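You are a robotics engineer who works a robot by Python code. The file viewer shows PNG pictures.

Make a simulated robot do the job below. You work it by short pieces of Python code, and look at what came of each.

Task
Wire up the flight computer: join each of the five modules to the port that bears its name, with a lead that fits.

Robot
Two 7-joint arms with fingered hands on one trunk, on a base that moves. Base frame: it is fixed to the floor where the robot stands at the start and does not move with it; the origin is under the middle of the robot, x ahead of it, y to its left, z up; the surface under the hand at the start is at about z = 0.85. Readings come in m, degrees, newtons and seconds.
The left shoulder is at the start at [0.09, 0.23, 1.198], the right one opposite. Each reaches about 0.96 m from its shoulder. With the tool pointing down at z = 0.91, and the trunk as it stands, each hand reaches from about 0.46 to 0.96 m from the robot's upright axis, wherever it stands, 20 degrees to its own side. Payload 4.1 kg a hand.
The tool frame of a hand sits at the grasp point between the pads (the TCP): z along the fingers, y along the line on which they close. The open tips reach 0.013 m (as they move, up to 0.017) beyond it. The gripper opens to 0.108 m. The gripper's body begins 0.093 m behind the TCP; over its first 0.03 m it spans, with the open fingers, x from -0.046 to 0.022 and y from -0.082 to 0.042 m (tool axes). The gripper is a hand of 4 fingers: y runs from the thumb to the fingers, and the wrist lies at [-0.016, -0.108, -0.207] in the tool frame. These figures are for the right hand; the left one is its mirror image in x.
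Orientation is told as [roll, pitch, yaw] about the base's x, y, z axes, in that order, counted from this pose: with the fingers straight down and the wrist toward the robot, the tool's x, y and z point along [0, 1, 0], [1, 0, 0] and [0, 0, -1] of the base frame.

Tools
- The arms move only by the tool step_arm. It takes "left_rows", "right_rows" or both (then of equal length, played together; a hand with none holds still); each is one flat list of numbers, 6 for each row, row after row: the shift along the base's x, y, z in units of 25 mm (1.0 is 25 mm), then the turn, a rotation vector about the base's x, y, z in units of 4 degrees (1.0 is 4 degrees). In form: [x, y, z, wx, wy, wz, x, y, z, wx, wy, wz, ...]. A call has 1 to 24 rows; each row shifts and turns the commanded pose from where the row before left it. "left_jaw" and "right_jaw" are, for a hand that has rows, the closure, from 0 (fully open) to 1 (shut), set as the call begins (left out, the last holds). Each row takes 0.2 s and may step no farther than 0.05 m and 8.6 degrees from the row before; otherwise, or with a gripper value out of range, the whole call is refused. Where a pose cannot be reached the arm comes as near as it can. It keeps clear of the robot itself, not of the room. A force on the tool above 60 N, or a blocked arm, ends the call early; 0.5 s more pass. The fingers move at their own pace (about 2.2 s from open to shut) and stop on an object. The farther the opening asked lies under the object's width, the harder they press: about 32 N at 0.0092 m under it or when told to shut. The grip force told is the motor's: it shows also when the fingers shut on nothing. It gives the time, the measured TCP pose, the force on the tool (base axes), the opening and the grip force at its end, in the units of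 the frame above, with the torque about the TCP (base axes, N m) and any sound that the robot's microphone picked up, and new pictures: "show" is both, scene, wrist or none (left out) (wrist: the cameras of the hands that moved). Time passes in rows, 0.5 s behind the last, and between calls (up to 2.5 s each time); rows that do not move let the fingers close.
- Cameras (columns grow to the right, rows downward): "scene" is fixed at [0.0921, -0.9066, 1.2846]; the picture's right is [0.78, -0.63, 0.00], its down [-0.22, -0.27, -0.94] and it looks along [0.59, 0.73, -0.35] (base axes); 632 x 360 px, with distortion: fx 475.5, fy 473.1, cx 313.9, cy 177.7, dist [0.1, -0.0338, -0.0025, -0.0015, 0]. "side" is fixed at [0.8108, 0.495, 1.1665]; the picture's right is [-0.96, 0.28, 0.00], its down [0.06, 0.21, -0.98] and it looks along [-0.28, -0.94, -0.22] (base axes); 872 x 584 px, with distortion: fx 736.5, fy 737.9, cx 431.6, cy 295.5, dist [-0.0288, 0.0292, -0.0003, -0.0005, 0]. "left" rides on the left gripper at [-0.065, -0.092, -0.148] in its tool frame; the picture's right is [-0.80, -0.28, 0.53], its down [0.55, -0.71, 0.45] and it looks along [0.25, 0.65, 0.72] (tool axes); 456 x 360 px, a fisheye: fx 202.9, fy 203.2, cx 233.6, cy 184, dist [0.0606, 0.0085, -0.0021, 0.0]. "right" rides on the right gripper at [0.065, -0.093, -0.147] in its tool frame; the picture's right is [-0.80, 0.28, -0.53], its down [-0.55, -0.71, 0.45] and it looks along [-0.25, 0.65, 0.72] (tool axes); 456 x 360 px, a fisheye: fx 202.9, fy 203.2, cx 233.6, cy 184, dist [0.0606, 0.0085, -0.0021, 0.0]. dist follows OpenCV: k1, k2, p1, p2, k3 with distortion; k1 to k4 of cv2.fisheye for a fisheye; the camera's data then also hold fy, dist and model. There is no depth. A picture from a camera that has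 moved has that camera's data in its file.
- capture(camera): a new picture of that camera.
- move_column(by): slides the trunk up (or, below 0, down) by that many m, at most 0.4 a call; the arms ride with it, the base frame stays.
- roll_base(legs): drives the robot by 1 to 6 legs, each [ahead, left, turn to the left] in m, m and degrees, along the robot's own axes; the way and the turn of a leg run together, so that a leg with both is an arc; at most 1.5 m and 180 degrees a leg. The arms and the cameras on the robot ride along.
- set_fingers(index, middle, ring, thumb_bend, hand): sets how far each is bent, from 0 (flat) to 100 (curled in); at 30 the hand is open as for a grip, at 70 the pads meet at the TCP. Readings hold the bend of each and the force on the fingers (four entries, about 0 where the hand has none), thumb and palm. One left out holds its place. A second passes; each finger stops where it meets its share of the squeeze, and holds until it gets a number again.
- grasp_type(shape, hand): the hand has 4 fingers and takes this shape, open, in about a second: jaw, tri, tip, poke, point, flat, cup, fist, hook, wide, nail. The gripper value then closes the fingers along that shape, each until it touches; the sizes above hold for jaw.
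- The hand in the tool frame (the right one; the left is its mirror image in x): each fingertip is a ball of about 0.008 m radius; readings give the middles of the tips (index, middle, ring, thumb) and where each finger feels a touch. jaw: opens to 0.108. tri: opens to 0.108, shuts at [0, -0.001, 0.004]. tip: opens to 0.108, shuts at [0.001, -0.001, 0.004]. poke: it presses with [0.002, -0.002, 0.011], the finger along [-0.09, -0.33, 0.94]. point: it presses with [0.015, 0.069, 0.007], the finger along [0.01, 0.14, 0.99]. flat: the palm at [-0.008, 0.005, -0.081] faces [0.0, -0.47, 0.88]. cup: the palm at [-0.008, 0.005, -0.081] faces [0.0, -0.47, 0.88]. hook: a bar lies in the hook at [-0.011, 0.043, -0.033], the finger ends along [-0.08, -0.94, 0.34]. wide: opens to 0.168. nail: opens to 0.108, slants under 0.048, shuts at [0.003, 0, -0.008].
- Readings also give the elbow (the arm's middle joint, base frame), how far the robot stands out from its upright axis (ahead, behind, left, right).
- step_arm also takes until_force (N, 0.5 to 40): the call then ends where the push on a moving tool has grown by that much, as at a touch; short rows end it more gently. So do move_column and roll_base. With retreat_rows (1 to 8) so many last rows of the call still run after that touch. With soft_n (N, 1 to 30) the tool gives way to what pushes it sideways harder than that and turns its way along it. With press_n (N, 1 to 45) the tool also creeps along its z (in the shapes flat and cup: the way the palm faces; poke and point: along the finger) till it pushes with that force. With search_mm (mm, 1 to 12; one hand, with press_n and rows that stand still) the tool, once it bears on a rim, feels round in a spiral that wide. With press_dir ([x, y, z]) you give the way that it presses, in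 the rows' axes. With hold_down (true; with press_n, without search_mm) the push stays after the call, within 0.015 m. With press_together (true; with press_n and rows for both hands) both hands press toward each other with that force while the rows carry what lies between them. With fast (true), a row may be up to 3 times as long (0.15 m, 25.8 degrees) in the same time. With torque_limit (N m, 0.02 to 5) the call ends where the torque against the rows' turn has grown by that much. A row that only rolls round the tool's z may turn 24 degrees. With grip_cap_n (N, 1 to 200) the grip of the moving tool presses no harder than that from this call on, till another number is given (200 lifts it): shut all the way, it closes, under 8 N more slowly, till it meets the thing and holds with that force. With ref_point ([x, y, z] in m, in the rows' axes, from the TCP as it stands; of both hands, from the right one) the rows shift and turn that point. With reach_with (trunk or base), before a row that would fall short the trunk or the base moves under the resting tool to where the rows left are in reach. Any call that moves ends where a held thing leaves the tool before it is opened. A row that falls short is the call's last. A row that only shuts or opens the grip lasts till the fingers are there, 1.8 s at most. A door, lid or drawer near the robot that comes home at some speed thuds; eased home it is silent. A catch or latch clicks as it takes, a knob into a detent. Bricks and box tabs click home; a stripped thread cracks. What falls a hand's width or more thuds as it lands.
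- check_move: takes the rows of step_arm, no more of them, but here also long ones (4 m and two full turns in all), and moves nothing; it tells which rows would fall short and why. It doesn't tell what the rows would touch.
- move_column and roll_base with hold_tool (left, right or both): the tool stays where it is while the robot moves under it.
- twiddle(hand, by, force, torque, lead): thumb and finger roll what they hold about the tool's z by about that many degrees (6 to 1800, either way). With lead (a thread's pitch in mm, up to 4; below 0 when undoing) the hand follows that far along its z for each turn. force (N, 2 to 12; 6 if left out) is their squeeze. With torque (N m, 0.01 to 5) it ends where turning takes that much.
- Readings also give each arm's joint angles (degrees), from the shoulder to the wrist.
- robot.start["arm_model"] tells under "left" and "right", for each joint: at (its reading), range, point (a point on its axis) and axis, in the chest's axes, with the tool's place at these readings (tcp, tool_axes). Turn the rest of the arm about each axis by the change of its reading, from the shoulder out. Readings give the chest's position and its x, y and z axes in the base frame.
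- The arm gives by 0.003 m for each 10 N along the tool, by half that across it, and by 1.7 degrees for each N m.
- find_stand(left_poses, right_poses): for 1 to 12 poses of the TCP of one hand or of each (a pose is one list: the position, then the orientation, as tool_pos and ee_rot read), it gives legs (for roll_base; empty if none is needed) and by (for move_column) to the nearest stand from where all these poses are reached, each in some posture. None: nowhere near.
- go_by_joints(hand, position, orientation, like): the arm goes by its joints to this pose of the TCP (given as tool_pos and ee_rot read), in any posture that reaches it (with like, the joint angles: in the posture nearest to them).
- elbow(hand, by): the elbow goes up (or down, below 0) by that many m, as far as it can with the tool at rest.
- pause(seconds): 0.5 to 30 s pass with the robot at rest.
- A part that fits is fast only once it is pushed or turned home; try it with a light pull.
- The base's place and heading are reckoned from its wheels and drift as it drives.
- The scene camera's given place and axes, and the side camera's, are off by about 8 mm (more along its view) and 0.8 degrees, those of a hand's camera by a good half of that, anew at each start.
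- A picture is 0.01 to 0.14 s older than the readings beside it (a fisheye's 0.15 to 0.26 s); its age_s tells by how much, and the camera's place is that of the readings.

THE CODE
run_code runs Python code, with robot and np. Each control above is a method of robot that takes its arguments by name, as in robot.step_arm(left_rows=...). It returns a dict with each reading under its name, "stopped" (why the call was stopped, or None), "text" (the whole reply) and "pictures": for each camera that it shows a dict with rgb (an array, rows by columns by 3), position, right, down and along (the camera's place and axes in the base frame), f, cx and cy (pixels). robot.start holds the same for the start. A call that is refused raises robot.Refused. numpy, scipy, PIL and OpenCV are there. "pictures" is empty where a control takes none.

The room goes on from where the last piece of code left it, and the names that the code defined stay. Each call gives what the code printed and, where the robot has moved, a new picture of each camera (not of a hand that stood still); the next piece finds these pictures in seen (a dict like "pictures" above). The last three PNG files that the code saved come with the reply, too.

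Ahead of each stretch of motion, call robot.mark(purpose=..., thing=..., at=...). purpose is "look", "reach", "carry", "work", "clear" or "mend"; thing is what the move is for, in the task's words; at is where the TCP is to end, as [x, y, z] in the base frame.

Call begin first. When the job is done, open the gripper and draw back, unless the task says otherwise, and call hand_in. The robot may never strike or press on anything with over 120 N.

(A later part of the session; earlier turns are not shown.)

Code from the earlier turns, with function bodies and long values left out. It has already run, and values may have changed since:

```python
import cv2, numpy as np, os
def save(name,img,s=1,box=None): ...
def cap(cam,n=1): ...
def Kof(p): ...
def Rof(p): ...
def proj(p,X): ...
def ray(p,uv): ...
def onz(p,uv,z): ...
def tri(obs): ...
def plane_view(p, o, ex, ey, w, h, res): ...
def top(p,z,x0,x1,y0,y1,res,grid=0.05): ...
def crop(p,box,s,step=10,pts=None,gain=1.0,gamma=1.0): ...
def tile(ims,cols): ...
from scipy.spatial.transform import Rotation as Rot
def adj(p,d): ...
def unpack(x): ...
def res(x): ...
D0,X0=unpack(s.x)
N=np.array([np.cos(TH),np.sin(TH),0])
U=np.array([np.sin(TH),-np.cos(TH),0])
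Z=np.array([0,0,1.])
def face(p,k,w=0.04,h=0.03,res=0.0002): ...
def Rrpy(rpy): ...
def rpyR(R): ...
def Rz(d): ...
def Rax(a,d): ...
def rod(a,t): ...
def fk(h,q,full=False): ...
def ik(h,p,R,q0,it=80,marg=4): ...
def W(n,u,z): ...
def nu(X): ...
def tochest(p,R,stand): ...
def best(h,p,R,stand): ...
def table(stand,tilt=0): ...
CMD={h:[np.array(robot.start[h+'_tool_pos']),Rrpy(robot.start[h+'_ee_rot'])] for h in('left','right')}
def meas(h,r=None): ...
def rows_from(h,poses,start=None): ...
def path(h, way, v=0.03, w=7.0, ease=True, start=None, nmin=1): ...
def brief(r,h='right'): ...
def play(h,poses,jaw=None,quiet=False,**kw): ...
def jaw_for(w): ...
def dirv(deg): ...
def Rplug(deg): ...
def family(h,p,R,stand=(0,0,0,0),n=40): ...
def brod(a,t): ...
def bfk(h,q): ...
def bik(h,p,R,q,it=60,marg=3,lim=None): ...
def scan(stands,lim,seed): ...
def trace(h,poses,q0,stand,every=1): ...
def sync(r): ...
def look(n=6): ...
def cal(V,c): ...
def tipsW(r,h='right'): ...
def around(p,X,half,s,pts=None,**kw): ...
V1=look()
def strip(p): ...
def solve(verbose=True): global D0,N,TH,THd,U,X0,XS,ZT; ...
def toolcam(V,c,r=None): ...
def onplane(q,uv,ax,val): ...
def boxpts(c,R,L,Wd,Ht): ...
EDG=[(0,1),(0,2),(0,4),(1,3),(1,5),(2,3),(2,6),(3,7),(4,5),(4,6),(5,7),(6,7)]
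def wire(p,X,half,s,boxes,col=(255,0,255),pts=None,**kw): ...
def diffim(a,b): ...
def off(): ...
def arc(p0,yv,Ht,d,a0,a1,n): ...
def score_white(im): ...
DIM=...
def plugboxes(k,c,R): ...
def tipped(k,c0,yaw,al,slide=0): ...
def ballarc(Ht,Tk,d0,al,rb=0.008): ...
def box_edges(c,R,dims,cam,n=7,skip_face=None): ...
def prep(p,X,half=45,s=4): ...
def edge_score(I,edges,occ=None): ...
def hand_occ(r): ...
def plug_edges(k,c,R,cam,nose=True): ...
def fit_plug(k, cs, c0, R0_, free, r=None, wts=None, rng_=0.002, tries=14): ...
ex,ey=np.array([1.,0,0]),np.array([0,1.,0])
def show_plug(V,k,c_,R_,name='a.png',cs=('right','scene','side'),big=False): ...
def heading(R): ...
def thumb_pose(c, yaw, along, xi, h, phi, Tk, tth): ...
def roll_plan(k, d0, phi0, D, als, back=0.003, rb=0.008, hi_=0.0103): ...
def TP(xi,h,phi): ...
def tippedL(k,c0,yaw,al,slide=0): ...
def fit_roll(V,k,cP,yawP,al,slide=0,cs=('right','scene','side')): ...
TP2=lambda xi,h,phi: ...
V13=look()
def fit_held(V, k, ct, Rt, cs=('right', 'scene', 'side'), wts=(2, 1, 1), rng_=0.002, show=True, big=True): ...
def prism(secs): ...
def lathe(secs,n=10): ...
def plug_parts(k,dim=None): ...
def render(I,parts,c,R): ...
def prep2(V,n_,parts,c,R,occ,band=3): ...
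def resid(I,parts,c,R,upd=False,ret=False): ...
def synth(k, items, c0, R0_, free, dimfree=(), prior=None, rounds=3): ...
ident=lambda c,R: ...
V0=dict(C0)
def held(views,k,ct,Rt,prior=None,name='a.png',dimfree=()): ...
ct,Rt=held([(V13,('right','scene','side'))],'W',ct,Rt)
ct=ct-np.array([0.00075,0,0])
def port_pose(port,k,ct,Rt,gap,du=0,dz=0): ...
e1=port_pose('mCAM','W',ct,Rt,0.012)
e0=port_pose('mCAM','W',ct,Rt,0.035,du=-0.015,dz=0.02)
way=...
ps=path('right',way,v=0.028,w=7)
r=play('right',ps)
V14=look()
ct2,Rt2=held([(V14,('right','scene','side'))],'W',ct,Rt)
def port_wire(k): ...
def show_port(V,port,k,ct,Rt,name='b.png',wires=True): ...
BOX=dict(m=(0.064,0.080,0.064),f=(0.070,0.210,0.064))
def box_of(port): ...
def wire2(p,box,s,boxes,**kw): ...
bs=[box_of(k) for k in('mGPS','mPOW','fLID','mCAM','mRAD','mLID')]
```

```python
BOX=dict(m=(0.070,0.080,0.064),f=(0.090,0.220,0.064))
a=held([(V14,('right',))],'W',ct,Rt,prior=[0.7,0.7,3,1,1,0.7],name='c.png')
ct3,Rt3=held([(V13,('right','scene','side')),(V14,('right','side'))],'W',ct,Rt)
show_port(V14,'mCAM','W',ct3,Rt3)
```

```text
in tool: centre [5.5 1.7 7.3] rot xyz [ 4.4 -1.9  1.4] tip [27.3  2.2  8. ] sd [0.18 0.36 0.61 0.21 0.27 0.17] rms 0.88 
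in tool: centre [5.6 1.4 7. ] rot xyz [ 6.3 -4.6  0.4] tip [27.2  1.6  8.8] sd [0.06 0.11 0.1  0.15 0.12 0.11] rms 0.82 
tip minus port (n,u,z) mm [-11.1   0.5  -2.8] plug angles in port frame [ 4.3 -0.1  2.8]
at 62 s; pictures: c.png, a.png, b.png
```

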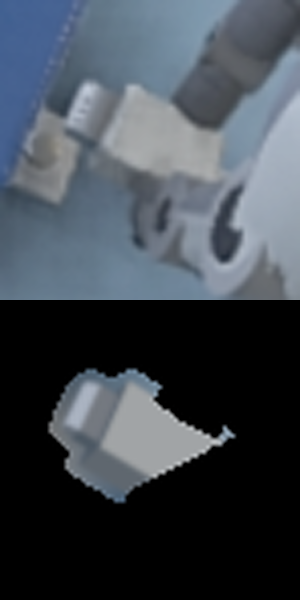

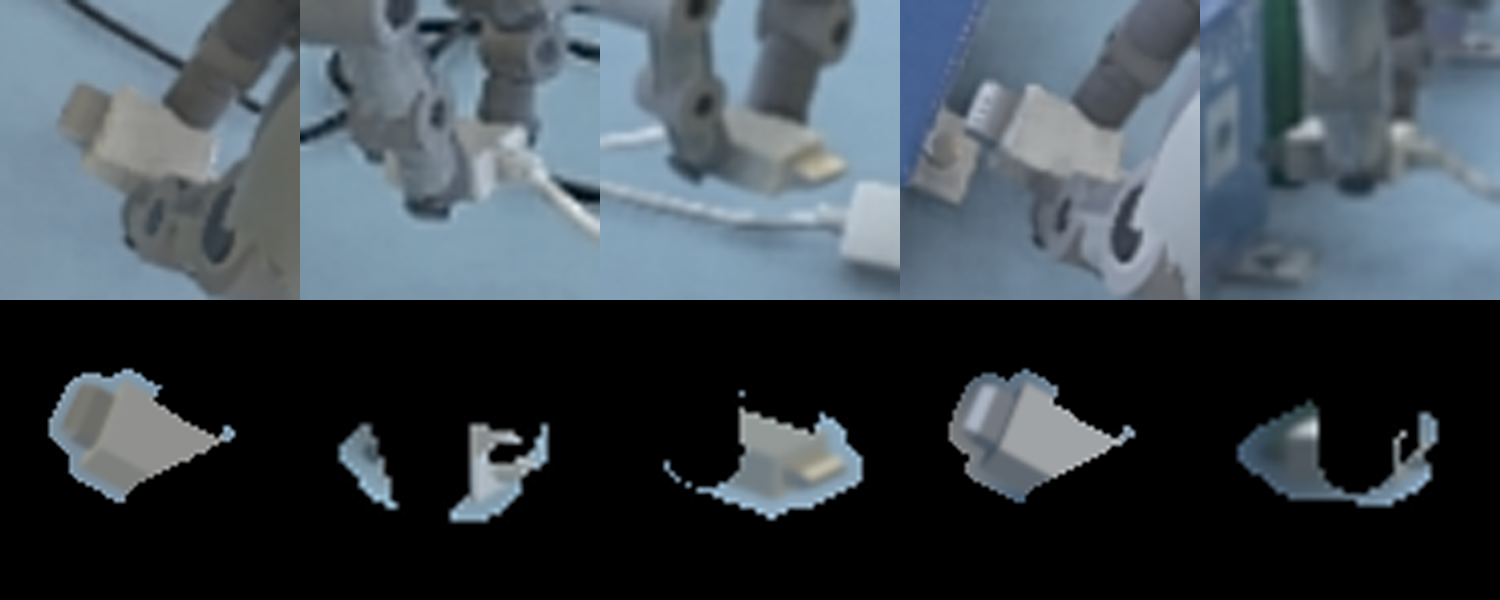

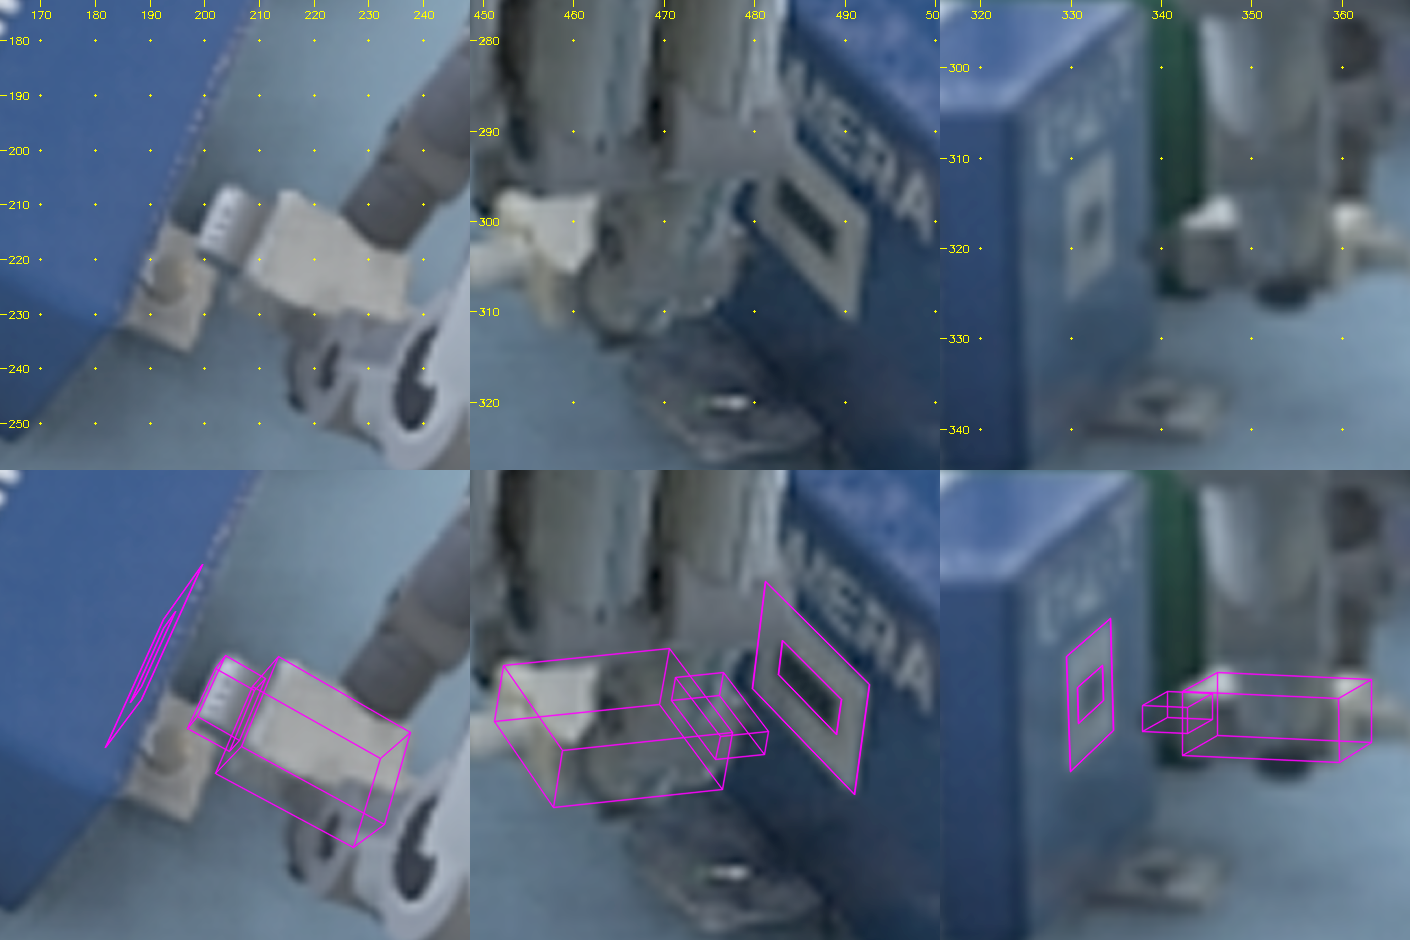

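```python
Rt=Rot.from_euler('xyz',[4.2,-4,0],degrees=True).as_matrix(); ct=np.array([0.0272,0.0016,0.0086])-Rt[:,0]*(0.0275/2+0.008)
def tip_err(port,k,ct,Rt,r=None):
    p,R=meas('right',r); return nu(p+R@(ct+Rt[:,0]*(DIM[k][0]/2+DIM[k][3]))-X0[port])
def approach(port,k,ct,Rt,gap=0.004,du=0,dz=0,comp=0.7):
    o=off()*comp; p,R=port_pose(port,k,ct,Rt,gap,du,dz)
    r=play('right',path('right',[(p-o,R)],v=0.004,w=2,nmin=3),quiet=True,until_force=4)
    e=tip_err(port,k,ct,Rt); print('approach: tip-port',np.round(e*1000,1),'off',np.round(off()*1000,1),r['stopped']); return e
def push(port,k,ct,Rt,e,depth,force=5,du=0,dz=0,gain=0.7,v=0.002):
    p,R=CMD['right']; p1=p-(U*(e[1]-du)+Z*(e[2]-dz))*gain+N*0.001; p2=p1+N*(depth-e[0]-0.001)
    r=play('right',[(p1,R)]+path('right',[(p2,R)],v=v,start=(p1,R),ease=False),until_force=force)
    e=tip_err(port,k,ct,Rt); print('push: tip-port',np.round(e*1000,1),'F nuz',np.round(nu(np.array(r['right_contact_force'])),1)); return e
robot.mark(purpose='work',thing='white lead into the CAMERA module',at=[float(v) for v in port_pose('mCAM','W',ct,Rt,-0.008)[0]])
e=approach('mCAM','W',ct,Rt)
e=push('mCAM','W',ct,Rt,e,0.010,force=5)
V15=look(); show_port(V15,'mCAM','W',ct,Rt)
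```

```text
approach: tip-port [-3.   0.2  0.9] off [ 1.6 -0.5 -1.6] None
t 64.8 stopped stopped in row 5 (right hand): the force on the tool changed by as much as was asked; the commanded pose now lies on the row's line, as far along as the tool got | pos [0.6123, -0.5958, 0.8907] nu [0.8066 0.2816 0.8907] rot [4.0, -4.2, -114.9] | err mm [0. 0. 0.]
   F [-1.6, 0.9, 0.1] T [0.0, 0.0, 0.03] w 0.0154 grip 24.6 ff [23.5, 0.0, 0.0, 0.0, 23.6, 0.1] tips [[-0.0001, 0.0156, 0.0036], [-0.0084, -0.0032, -0.0628], [-0.0272, -0.0042, -0.0708], [-0.0003, -0.0153, 0.0017]] q [48.1, 60.7, -50.6, 60.8, -138.6, 99.1, -57.1]
   extra {'right_touch': [[0.001, 0.0107, 0.0045], None, None, [-0.0003, -0.0097, 0.0032]], "right joints allow a turn about the tool's z of": [50.0, -100.0], 'stopped in row 5 (right hand)': "the force on the tool changed by as much as was asked; the commanded pose now lies on the row's line, as far along as the tool got"}
push: tip-port [-0.6 -1.8 -0.7] F nuz [-1.8 -0.1  0.1]
tip minus port (n,u,z) mm [-0.6 -1.8 -0.7] plug angles in port frame [-0.   0.  -0.1]
at 65 s; pictures: scene, right, side, b.png
```

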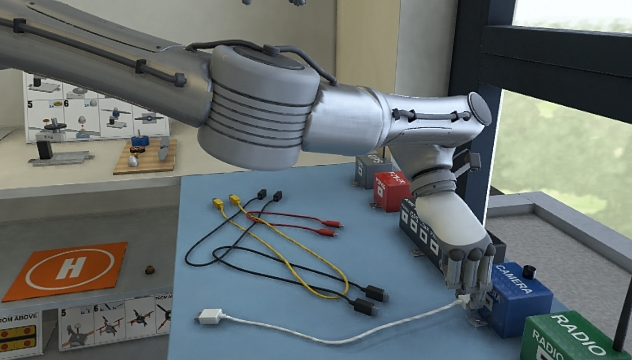

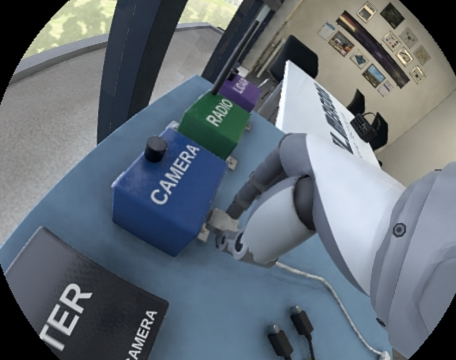

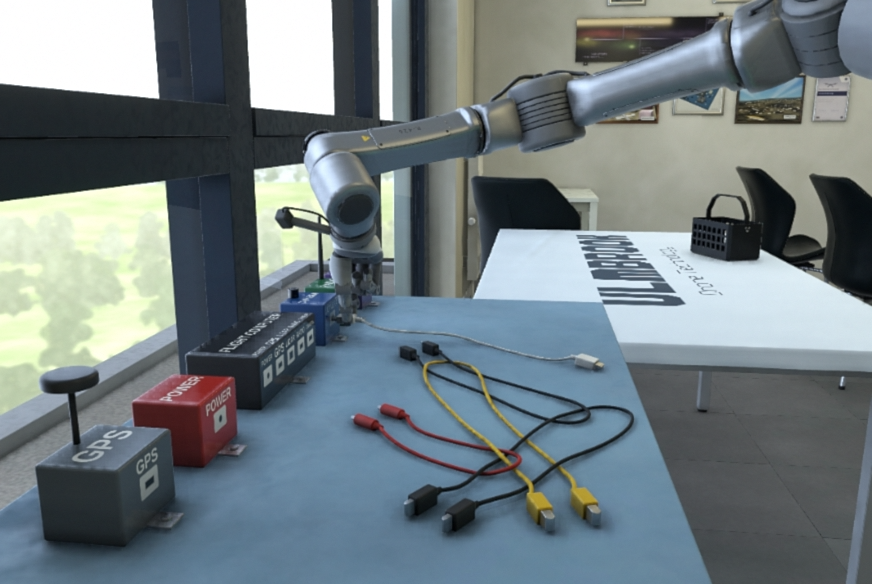

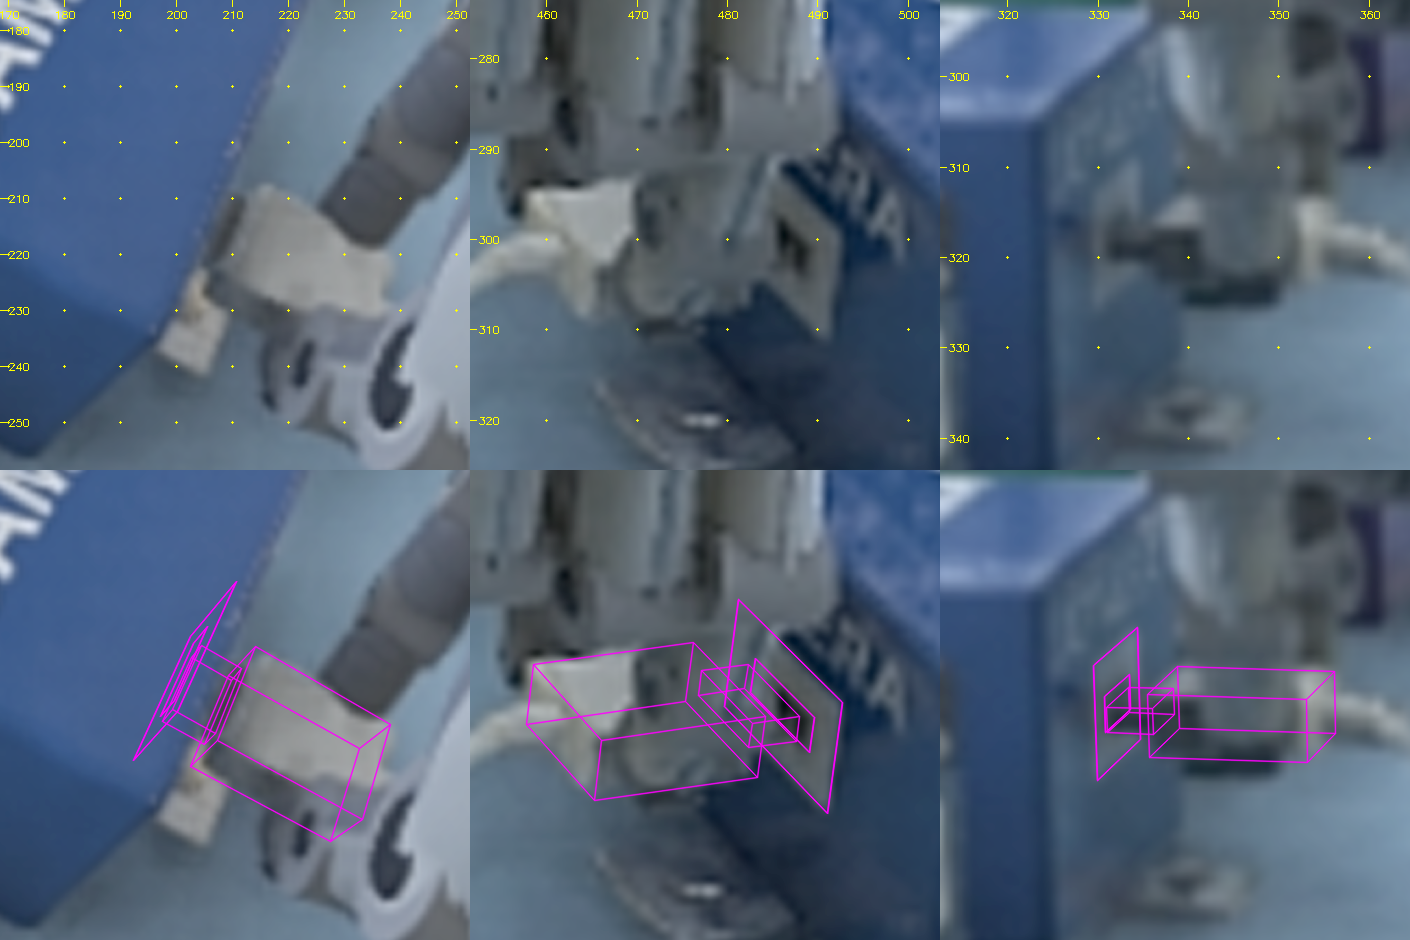

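```python
p,R=CMD['right']
ps=[(p+(U*0.0019+Z*0.0004)*f,R) for f in(0.4,0.8,1,1,1,1,1)]
r=play('right',ps,press_n=4,press_dir=[float(v) for v in N])
print(np.round(tip_err('mCAM','W',ct,Rt)*1000,1),nu(np.array(r['right_contact_force'])))
V16=look(); show_port(V16,'mCAM','W',ct,Rt)
```

```text
t 66.4 stopped None | pos [0.6128, -0.5982, 0.8925] nu [0.8081 0.2835 0.8925] rot [4.0, -4.2, -114.9] | err mm [0. 0. 0.]
   F [-1.9, 1.9, 0.2] T [0.02, 0.02, 0.0] w 0.0154 grip 24.9 ff [23.5, 0.1, 0.1, 0.1, 24.0, 0.0] tips [[-0.0001, 0.0156, 0.0036], [-0.0084, -0.0032, -0.0628], [-0.0272, -0.0042, -0.0708], [-0.0003, -0.0153, 0.0017]] q [48.3, 60.7, -50.6, 60.3, -138.6, 98.8, -57.6]
   extra {'left_mean force': [0.16, -0.09, 0.28], 'right_mean force': [-1.55, 1.31, -0.03], 'right_touch': [[0.0004, 0.0114, 0.0041], None, None, [0.0005, -0.0104, 0.0023]], "right joints allow a turn about the tool's z of": [50.0, -100.0]}
[0.9 0.1 1.1] [-2.5245 -0.9202  0.2   ]
tip minus port (n,u,z) mm [0.9 0.1 1.1] plug angles in port frame [-0.   0.  -0.1]
at 66 s; pictures: scene, side, b.png
```

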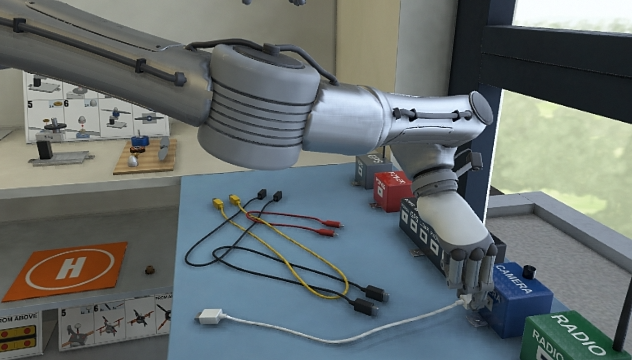

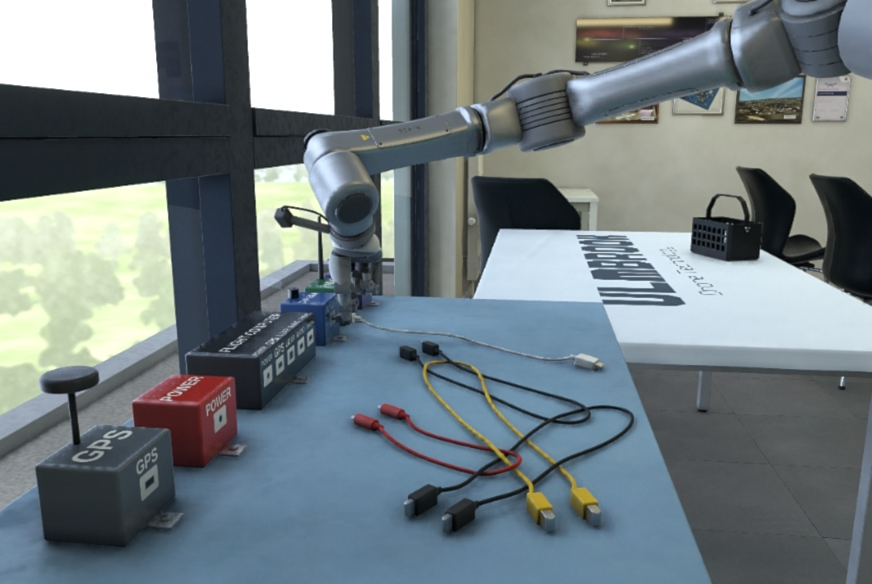

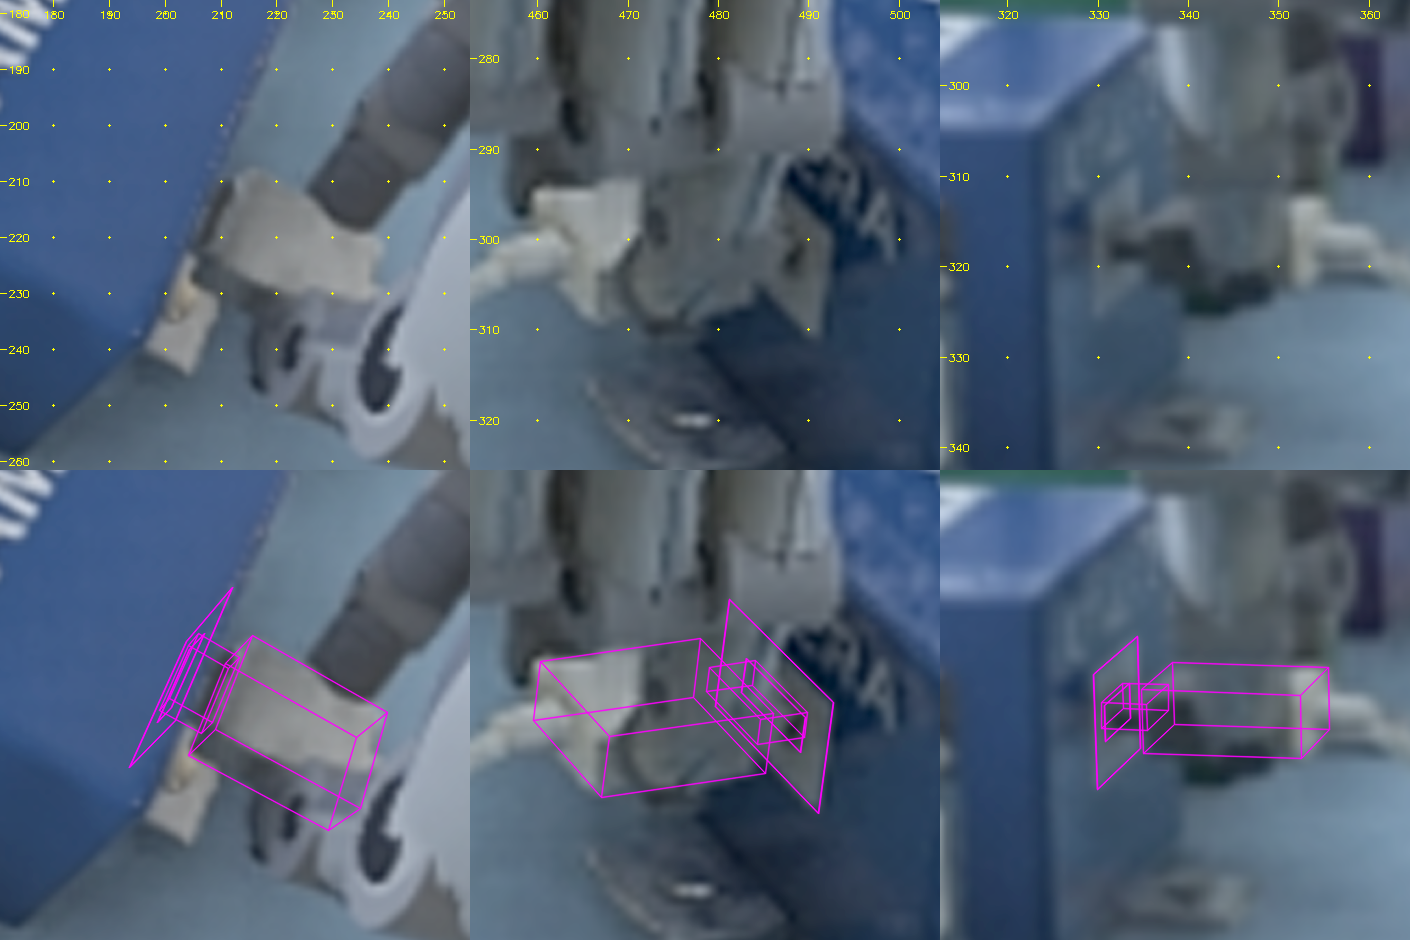

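```python
p,R=CMD['right']
r=play('right',[(p,R)]*3,press_n=12,press_dir=[float(v) for v in N],search_mm=3)
print(np.round(tip_err('mCAM','W',ct,Rt)*1000,1),nu(np.array(r['right_contact_force'])))
print([l for l in r['text'].split('\n') if not l.startswith(('left_','right_'))])
V17=look(); show_port(V17,'mCAM','W',ct,Rt)
```

```text
t 77.8 stopped stopped in row 3 (right hand): it sank and bears again, or is held from two sides; the commanded pose is now the measured one | pos [0.6184, -0.6, 0.8953] nu [0.8139 0.2828 0.8953] rot [0.8, -4.5, -116.4] | err mm [0. 0. 0.]
   F [-4.5, 1.3, -0.2] T [0.0, -0.01, 0.0] w 0.0146 grip 25.8 ff [23.3, 0.0, 0.0, 0.0, 22.4, 0.0] tips [[0.0006, 0.0161, 0.0038], [-0.0084, -0.0032, -0.0628], [-0.0272, -0.0042, -0.0708], [-0.0003, -0.0153, 0.0017]] q [50.8, 58.5, -51.6, 54.1, -138.0, 99.8, -60.8]
   extra {'left_mean force': [-0.01, 0.03, 0.02], 'right_mean force': [-5.28, 2.49, 0.12], 'right_touch': [[0.0001, 0.0113, 0.0045], None, None, [0.0003, -0.0099, 0.003]], "right joints allow a turn about the tool's z of": [40.0, -100.0], 'the right tool went since the first touch': [0.005, -0.0009, 0.0013], 'stopped in row 3 (right hand)': 'it sank and bears again, or is held from two sides; the commanded pose is now the measured one'}
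[6.3 0.3 2.3] [-4.6281  0.7214 -0.2   ]
['clock: 77.8', "right joints allow a turn about the tool's z of: [40.0, -100.0]", 'the right tool went since the first touch: [0.005, -0.0009, 0.0013]', 'trunk travel left (down, up): [-0.795, 0.145]', 'robot x, y, heading: [-0.0019, -0.0007, 0.1]', 'stands out: [0.756, 0.289, 0.353, 0.642]', 'chest position: [0.0062, -0.003, 1.2893]', 'chest axes: [[1.0, 0.0002, -0.0044], [-0.0002, 1.0, 0.0017], [0.0044, -0.0017, 1.0]]', 'stopped in row 3 (right hand): it sank and bears again, or is held from two sides; the commanded pose is now the measured one']
tip minus port (n,u,z) mm [6.3 0.3 2.3] plug angles in port frame [-0.3 -3.2  1.7]
at 78 s; pictures: scene, right, side, b.png
```

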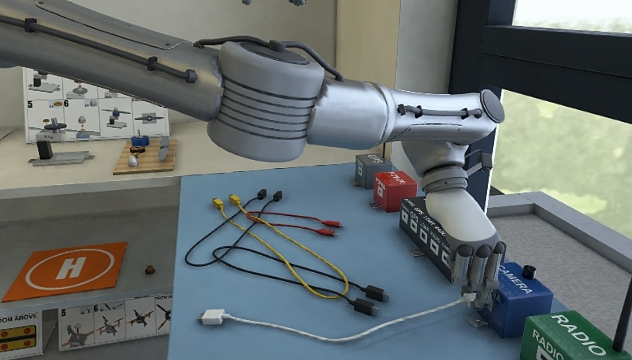

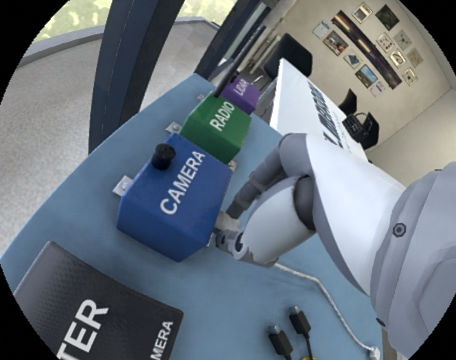

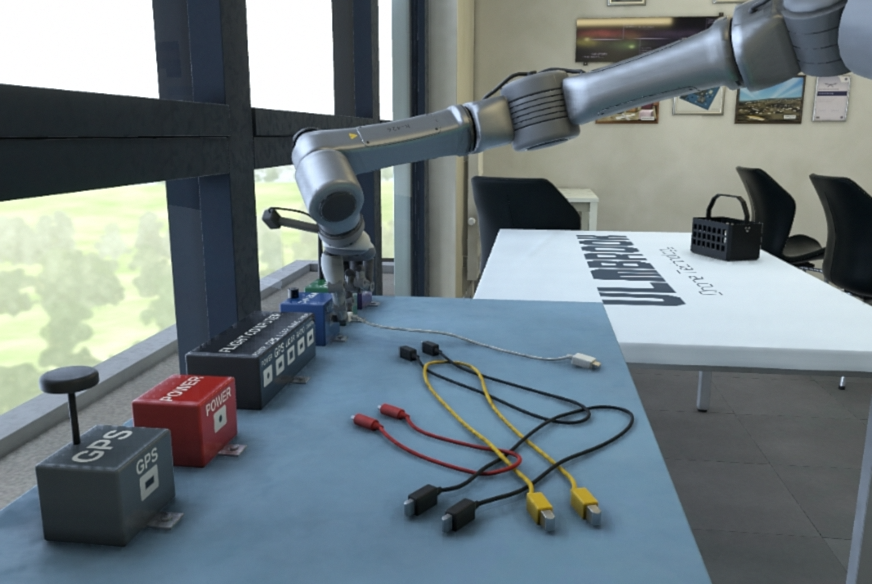

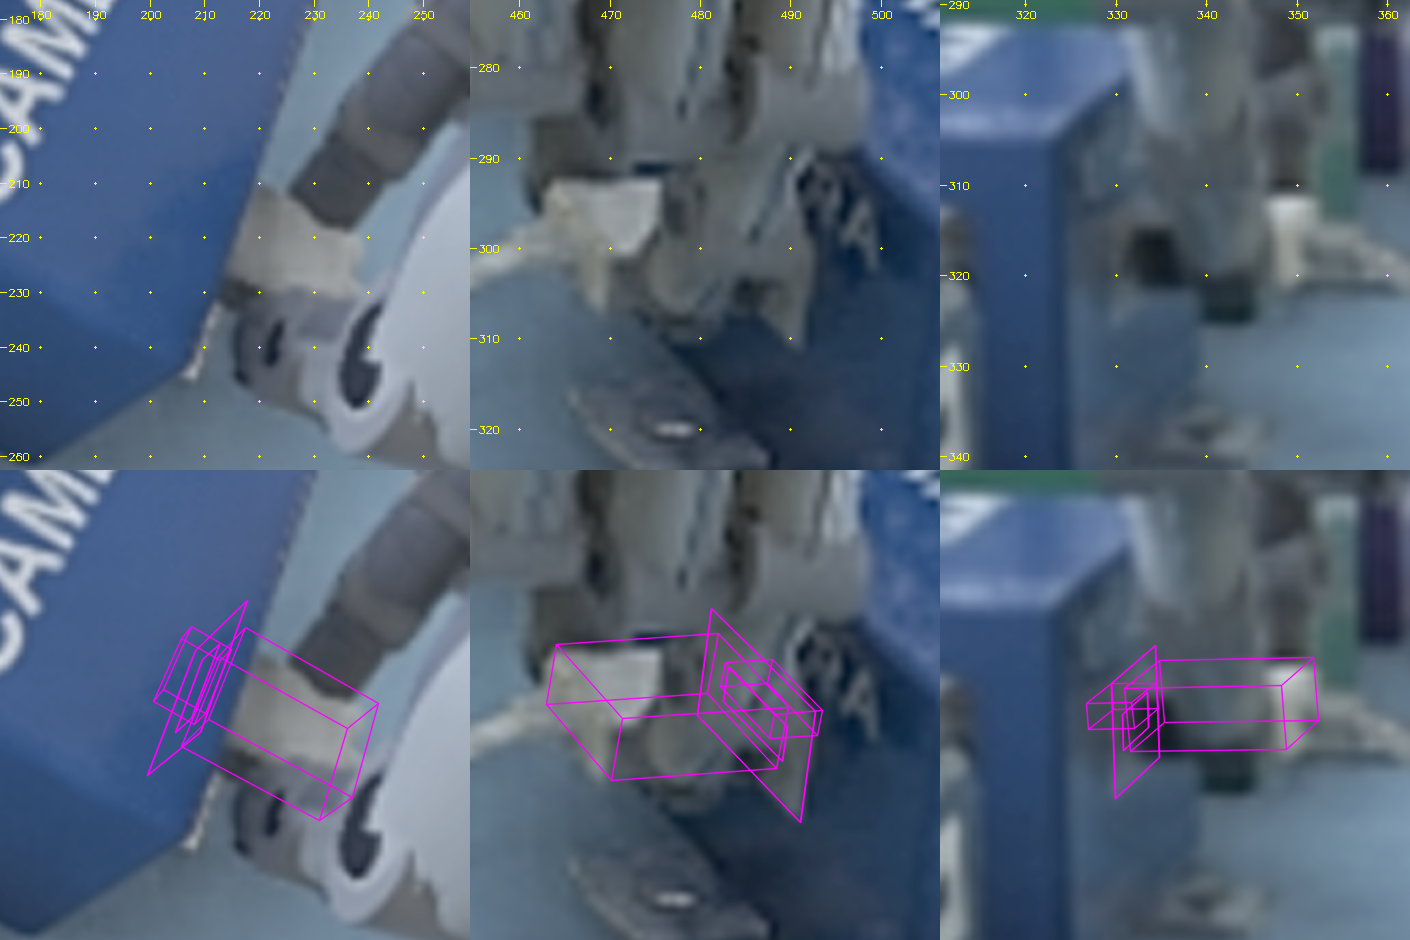

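```python
def other(r): return [l for l in r['text'].split('\n') if not l.startswith(('left_','right_','right joints','trunk','robot x','stands','chest','clock'))]
p,R=CMD['right']
r=play('right',path('right',[(p+N*0.006,R)],v=0.001,ease=False),until_force=12)
print(np.round(tip_err('mCAM','W',ct,Rt)*1000,1),nu(np.array(r['right_contact_force'])),other(r))
V18=look(); show_port(V18,'mCAM','W',ct,Rt)
```

```text
t 79.3 stopped None | pos [0.6207, -0.6001, 0.8945] nu [0.816  0.2819 0.8945] rot [0.7, -4.6, -116.4] | err mm [-3.1  2.4 -0.8]
   F [-11.6, 6.4, 0.7] T [0.06, -0.01, -0.01] w 0.0146 grip 25.2 ff [22.2, 0.0, 0.0, 0.0, 22.2, 0.0] tips [[-0.0005, 0.0149, 0.0034], [-0.0084, -0.0032, -0.0628], [-0.0272, -0.0042, -0.0708], [-0.0003, -0.0153, 0.0017]] q [51.3, 58.0, -51.7, 52.6, -138.2, 99.5, -61.7]
   extra {'right_touch': [[-0.0001, 0.0108, 0.004], None, None, [-0.0002, -0.0104, 0.0029]], "right joints allow a turn about the tool's z of": [30.0, -110.0]}
[ 8.4 -0.6  1.5] [-13.2175  -0.9042   0.7   ] []
tip minus port (n,u,z) mm [ 8.4 -0.6  1.5] plug angles in port frame [-0.4 -3.3  1.7]
at 79 s; pictures: scene, side, b.png
```

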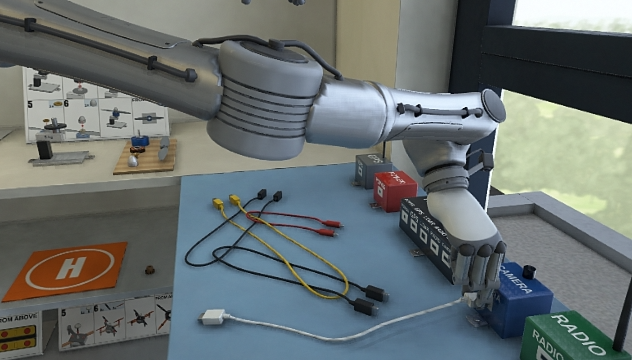

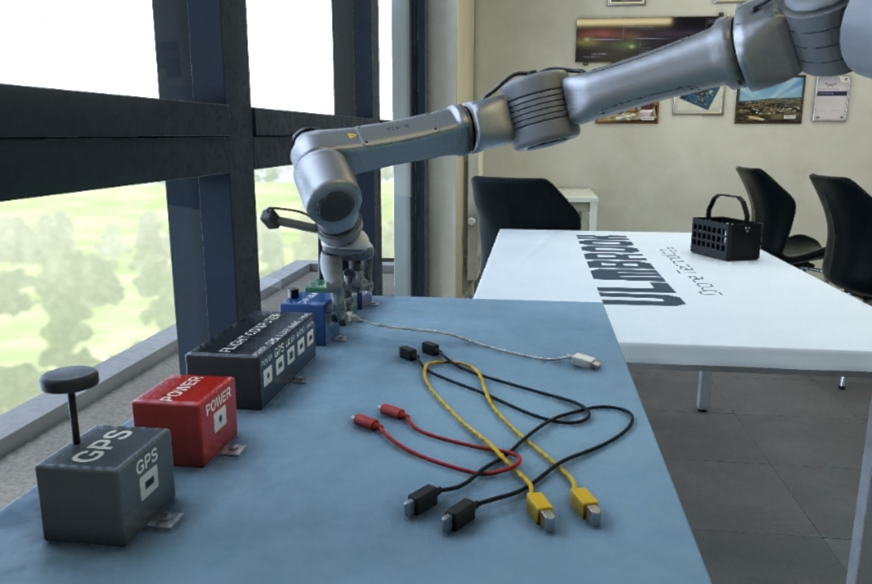

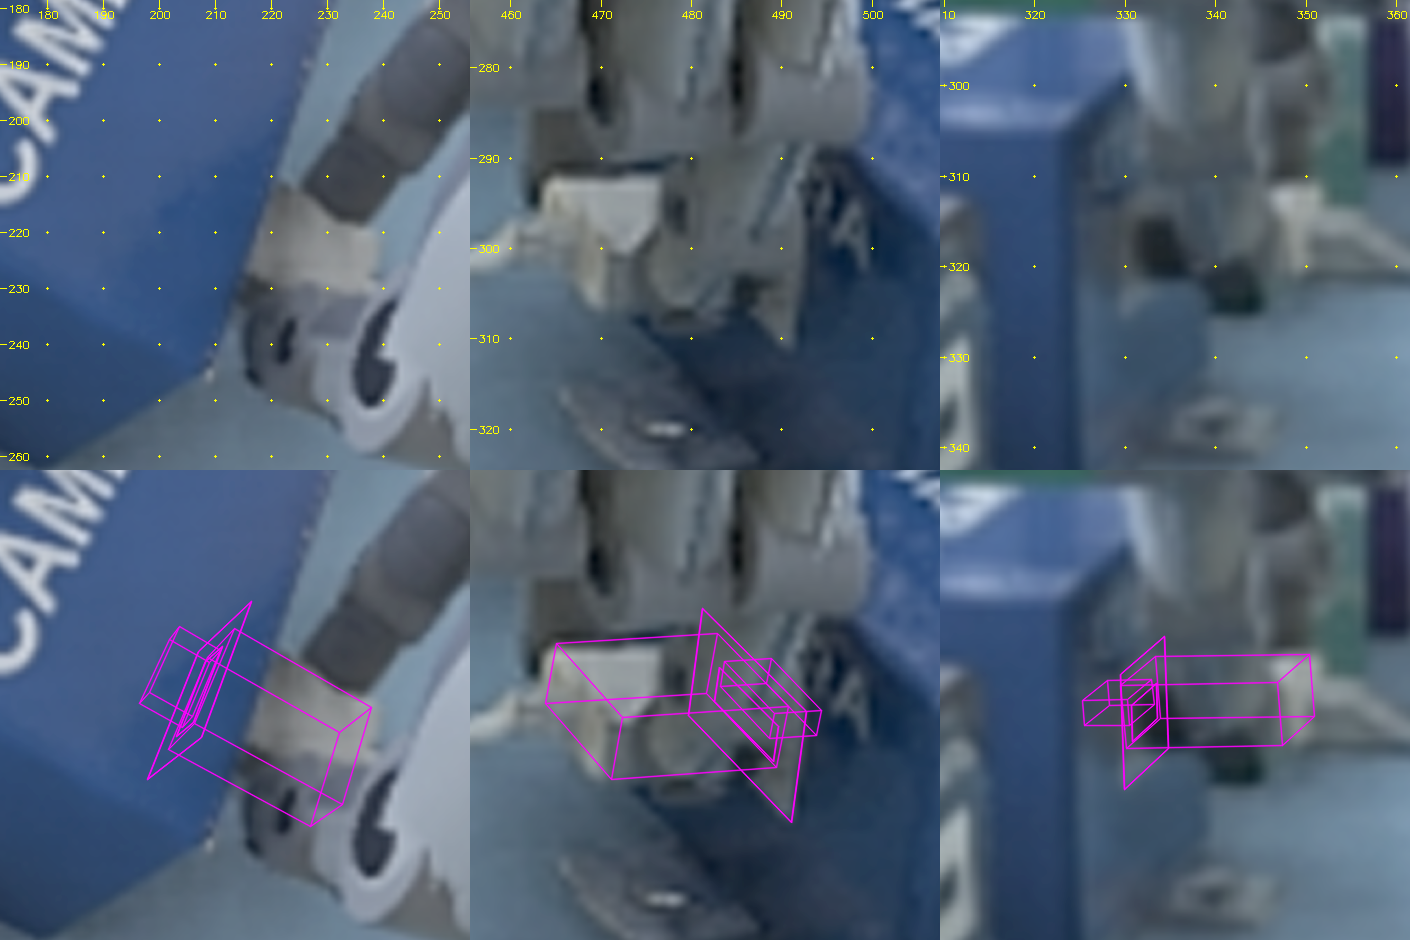

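```python
def Fn(r): return np.round(nu(np.array(r.get('right_mean force',r['right_contact_force']))),1)
p,R=CMD['right']
r=play('right',[(p-N*0.003,R),(p-N*0.0055,R),(p-N*0.0055,R),(p-N*0.0055,R)],quiet=True)
print(np.round(tip_err('mCAM','W',ct,Rt)*1000,1),Fn(r),other(r))
p,R=CMD['right']
r=play('right',path('right',[(p-N*0.003,R)],v=0.0006,ease=False),until_force=2.5,quiet=True)
print(np.round(tip_err('mCAM','W',ct,Rt)*1000,1),Fn(r),other(r))
V19=look()
save('a.png',tile([crop(V[c_],b_,10,gamma=0.7) for c_,b_ in(('scene',(455,280,500,320)),('side',(320,300,365,340))) for V in(V17,V18,V19)],3))
```

```text
[7.8 1.3 1. ] [-2.3  0.4 -0.2] ['heard: snap']
[7.6 1.4 1.1] [ 1.6  0.1 -1.7] ["stopped in row 4 (right hand): the force on the tool changed by as much as was asked; the commanded pose now lies on the row's line, as far along as the tool got"]
at 81 s; pictures: scene, side, a.png
```

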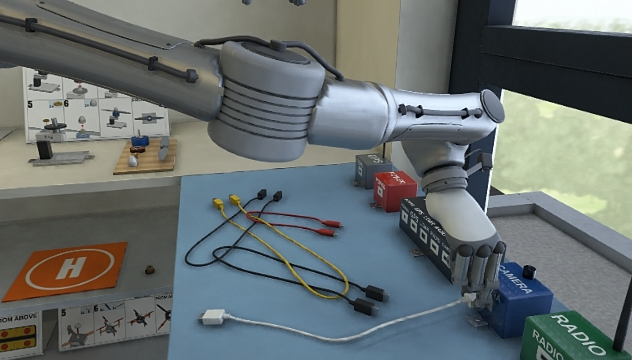

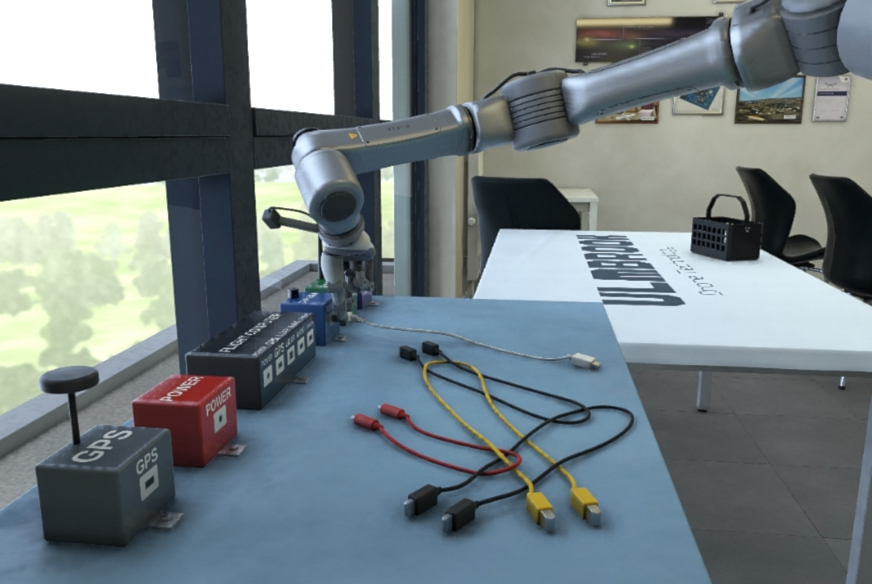

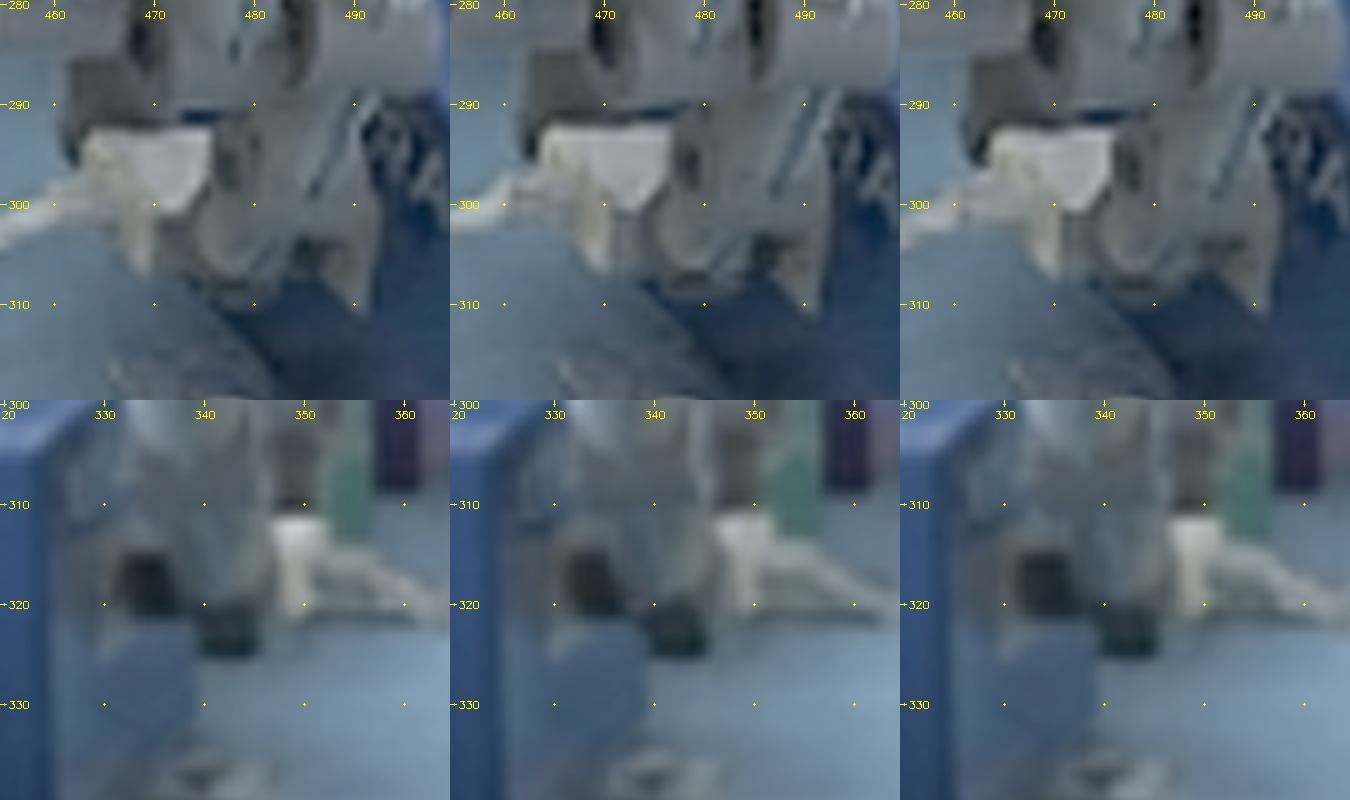

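```python
POSE={}
for k,yw,items,df in [('B2',-72,[(V14,'right'),(V19,'right'),(V1,'right'),(V19,'scene'),(V19,'side')],range(6)),('A1',33,[(V1,'side'),(V0,'left'),(V1,'scene')],range(6))]:
    c_,R_=tipped(k[0],X0[k],yw,0)
    c1,R1,dim,inf=synth(k[0],[(V,n_,1,ident) for V,n_ in items],c_,R_,[('t',ex),('t',ey),('t',Z),('r',Z)],dimfree=df)
    print(k,c1,heading(R1),np.round(dim*1000,1),inf['sd'],inf['rms']); POSE[k]=(c1,heading(R1)); save('a.png' if k=='B2' else 'b.png',inf['img'])
save('c.png',top(cal(V19,'scene'),ZT+0.012,0.30,0.72,-0.66,-0.28,0.0004,grid=0.02))
```

```text
B2 [ 0.5142 -0.4922  0.8585] -69.99058474676578 [27.4 15.3 10.1  9.  12.5  5.7] [0.06 0.09 0.06 0.09 0.17 0.18 0.17 0.21 0.27 0.31] 0.5554048312708539
A1 [ 0.6534 -0.06    0.8581] 34.0922291532819 [27.7 16.1 10.   9.5 13.5  4.7] [0.09 0.14 0.09 0.1  0.2  0.16 0.16 0.26 0.24 0.25] 0.5441852303377911
at 81 s; pictures: a.png, b.png, c.png
```

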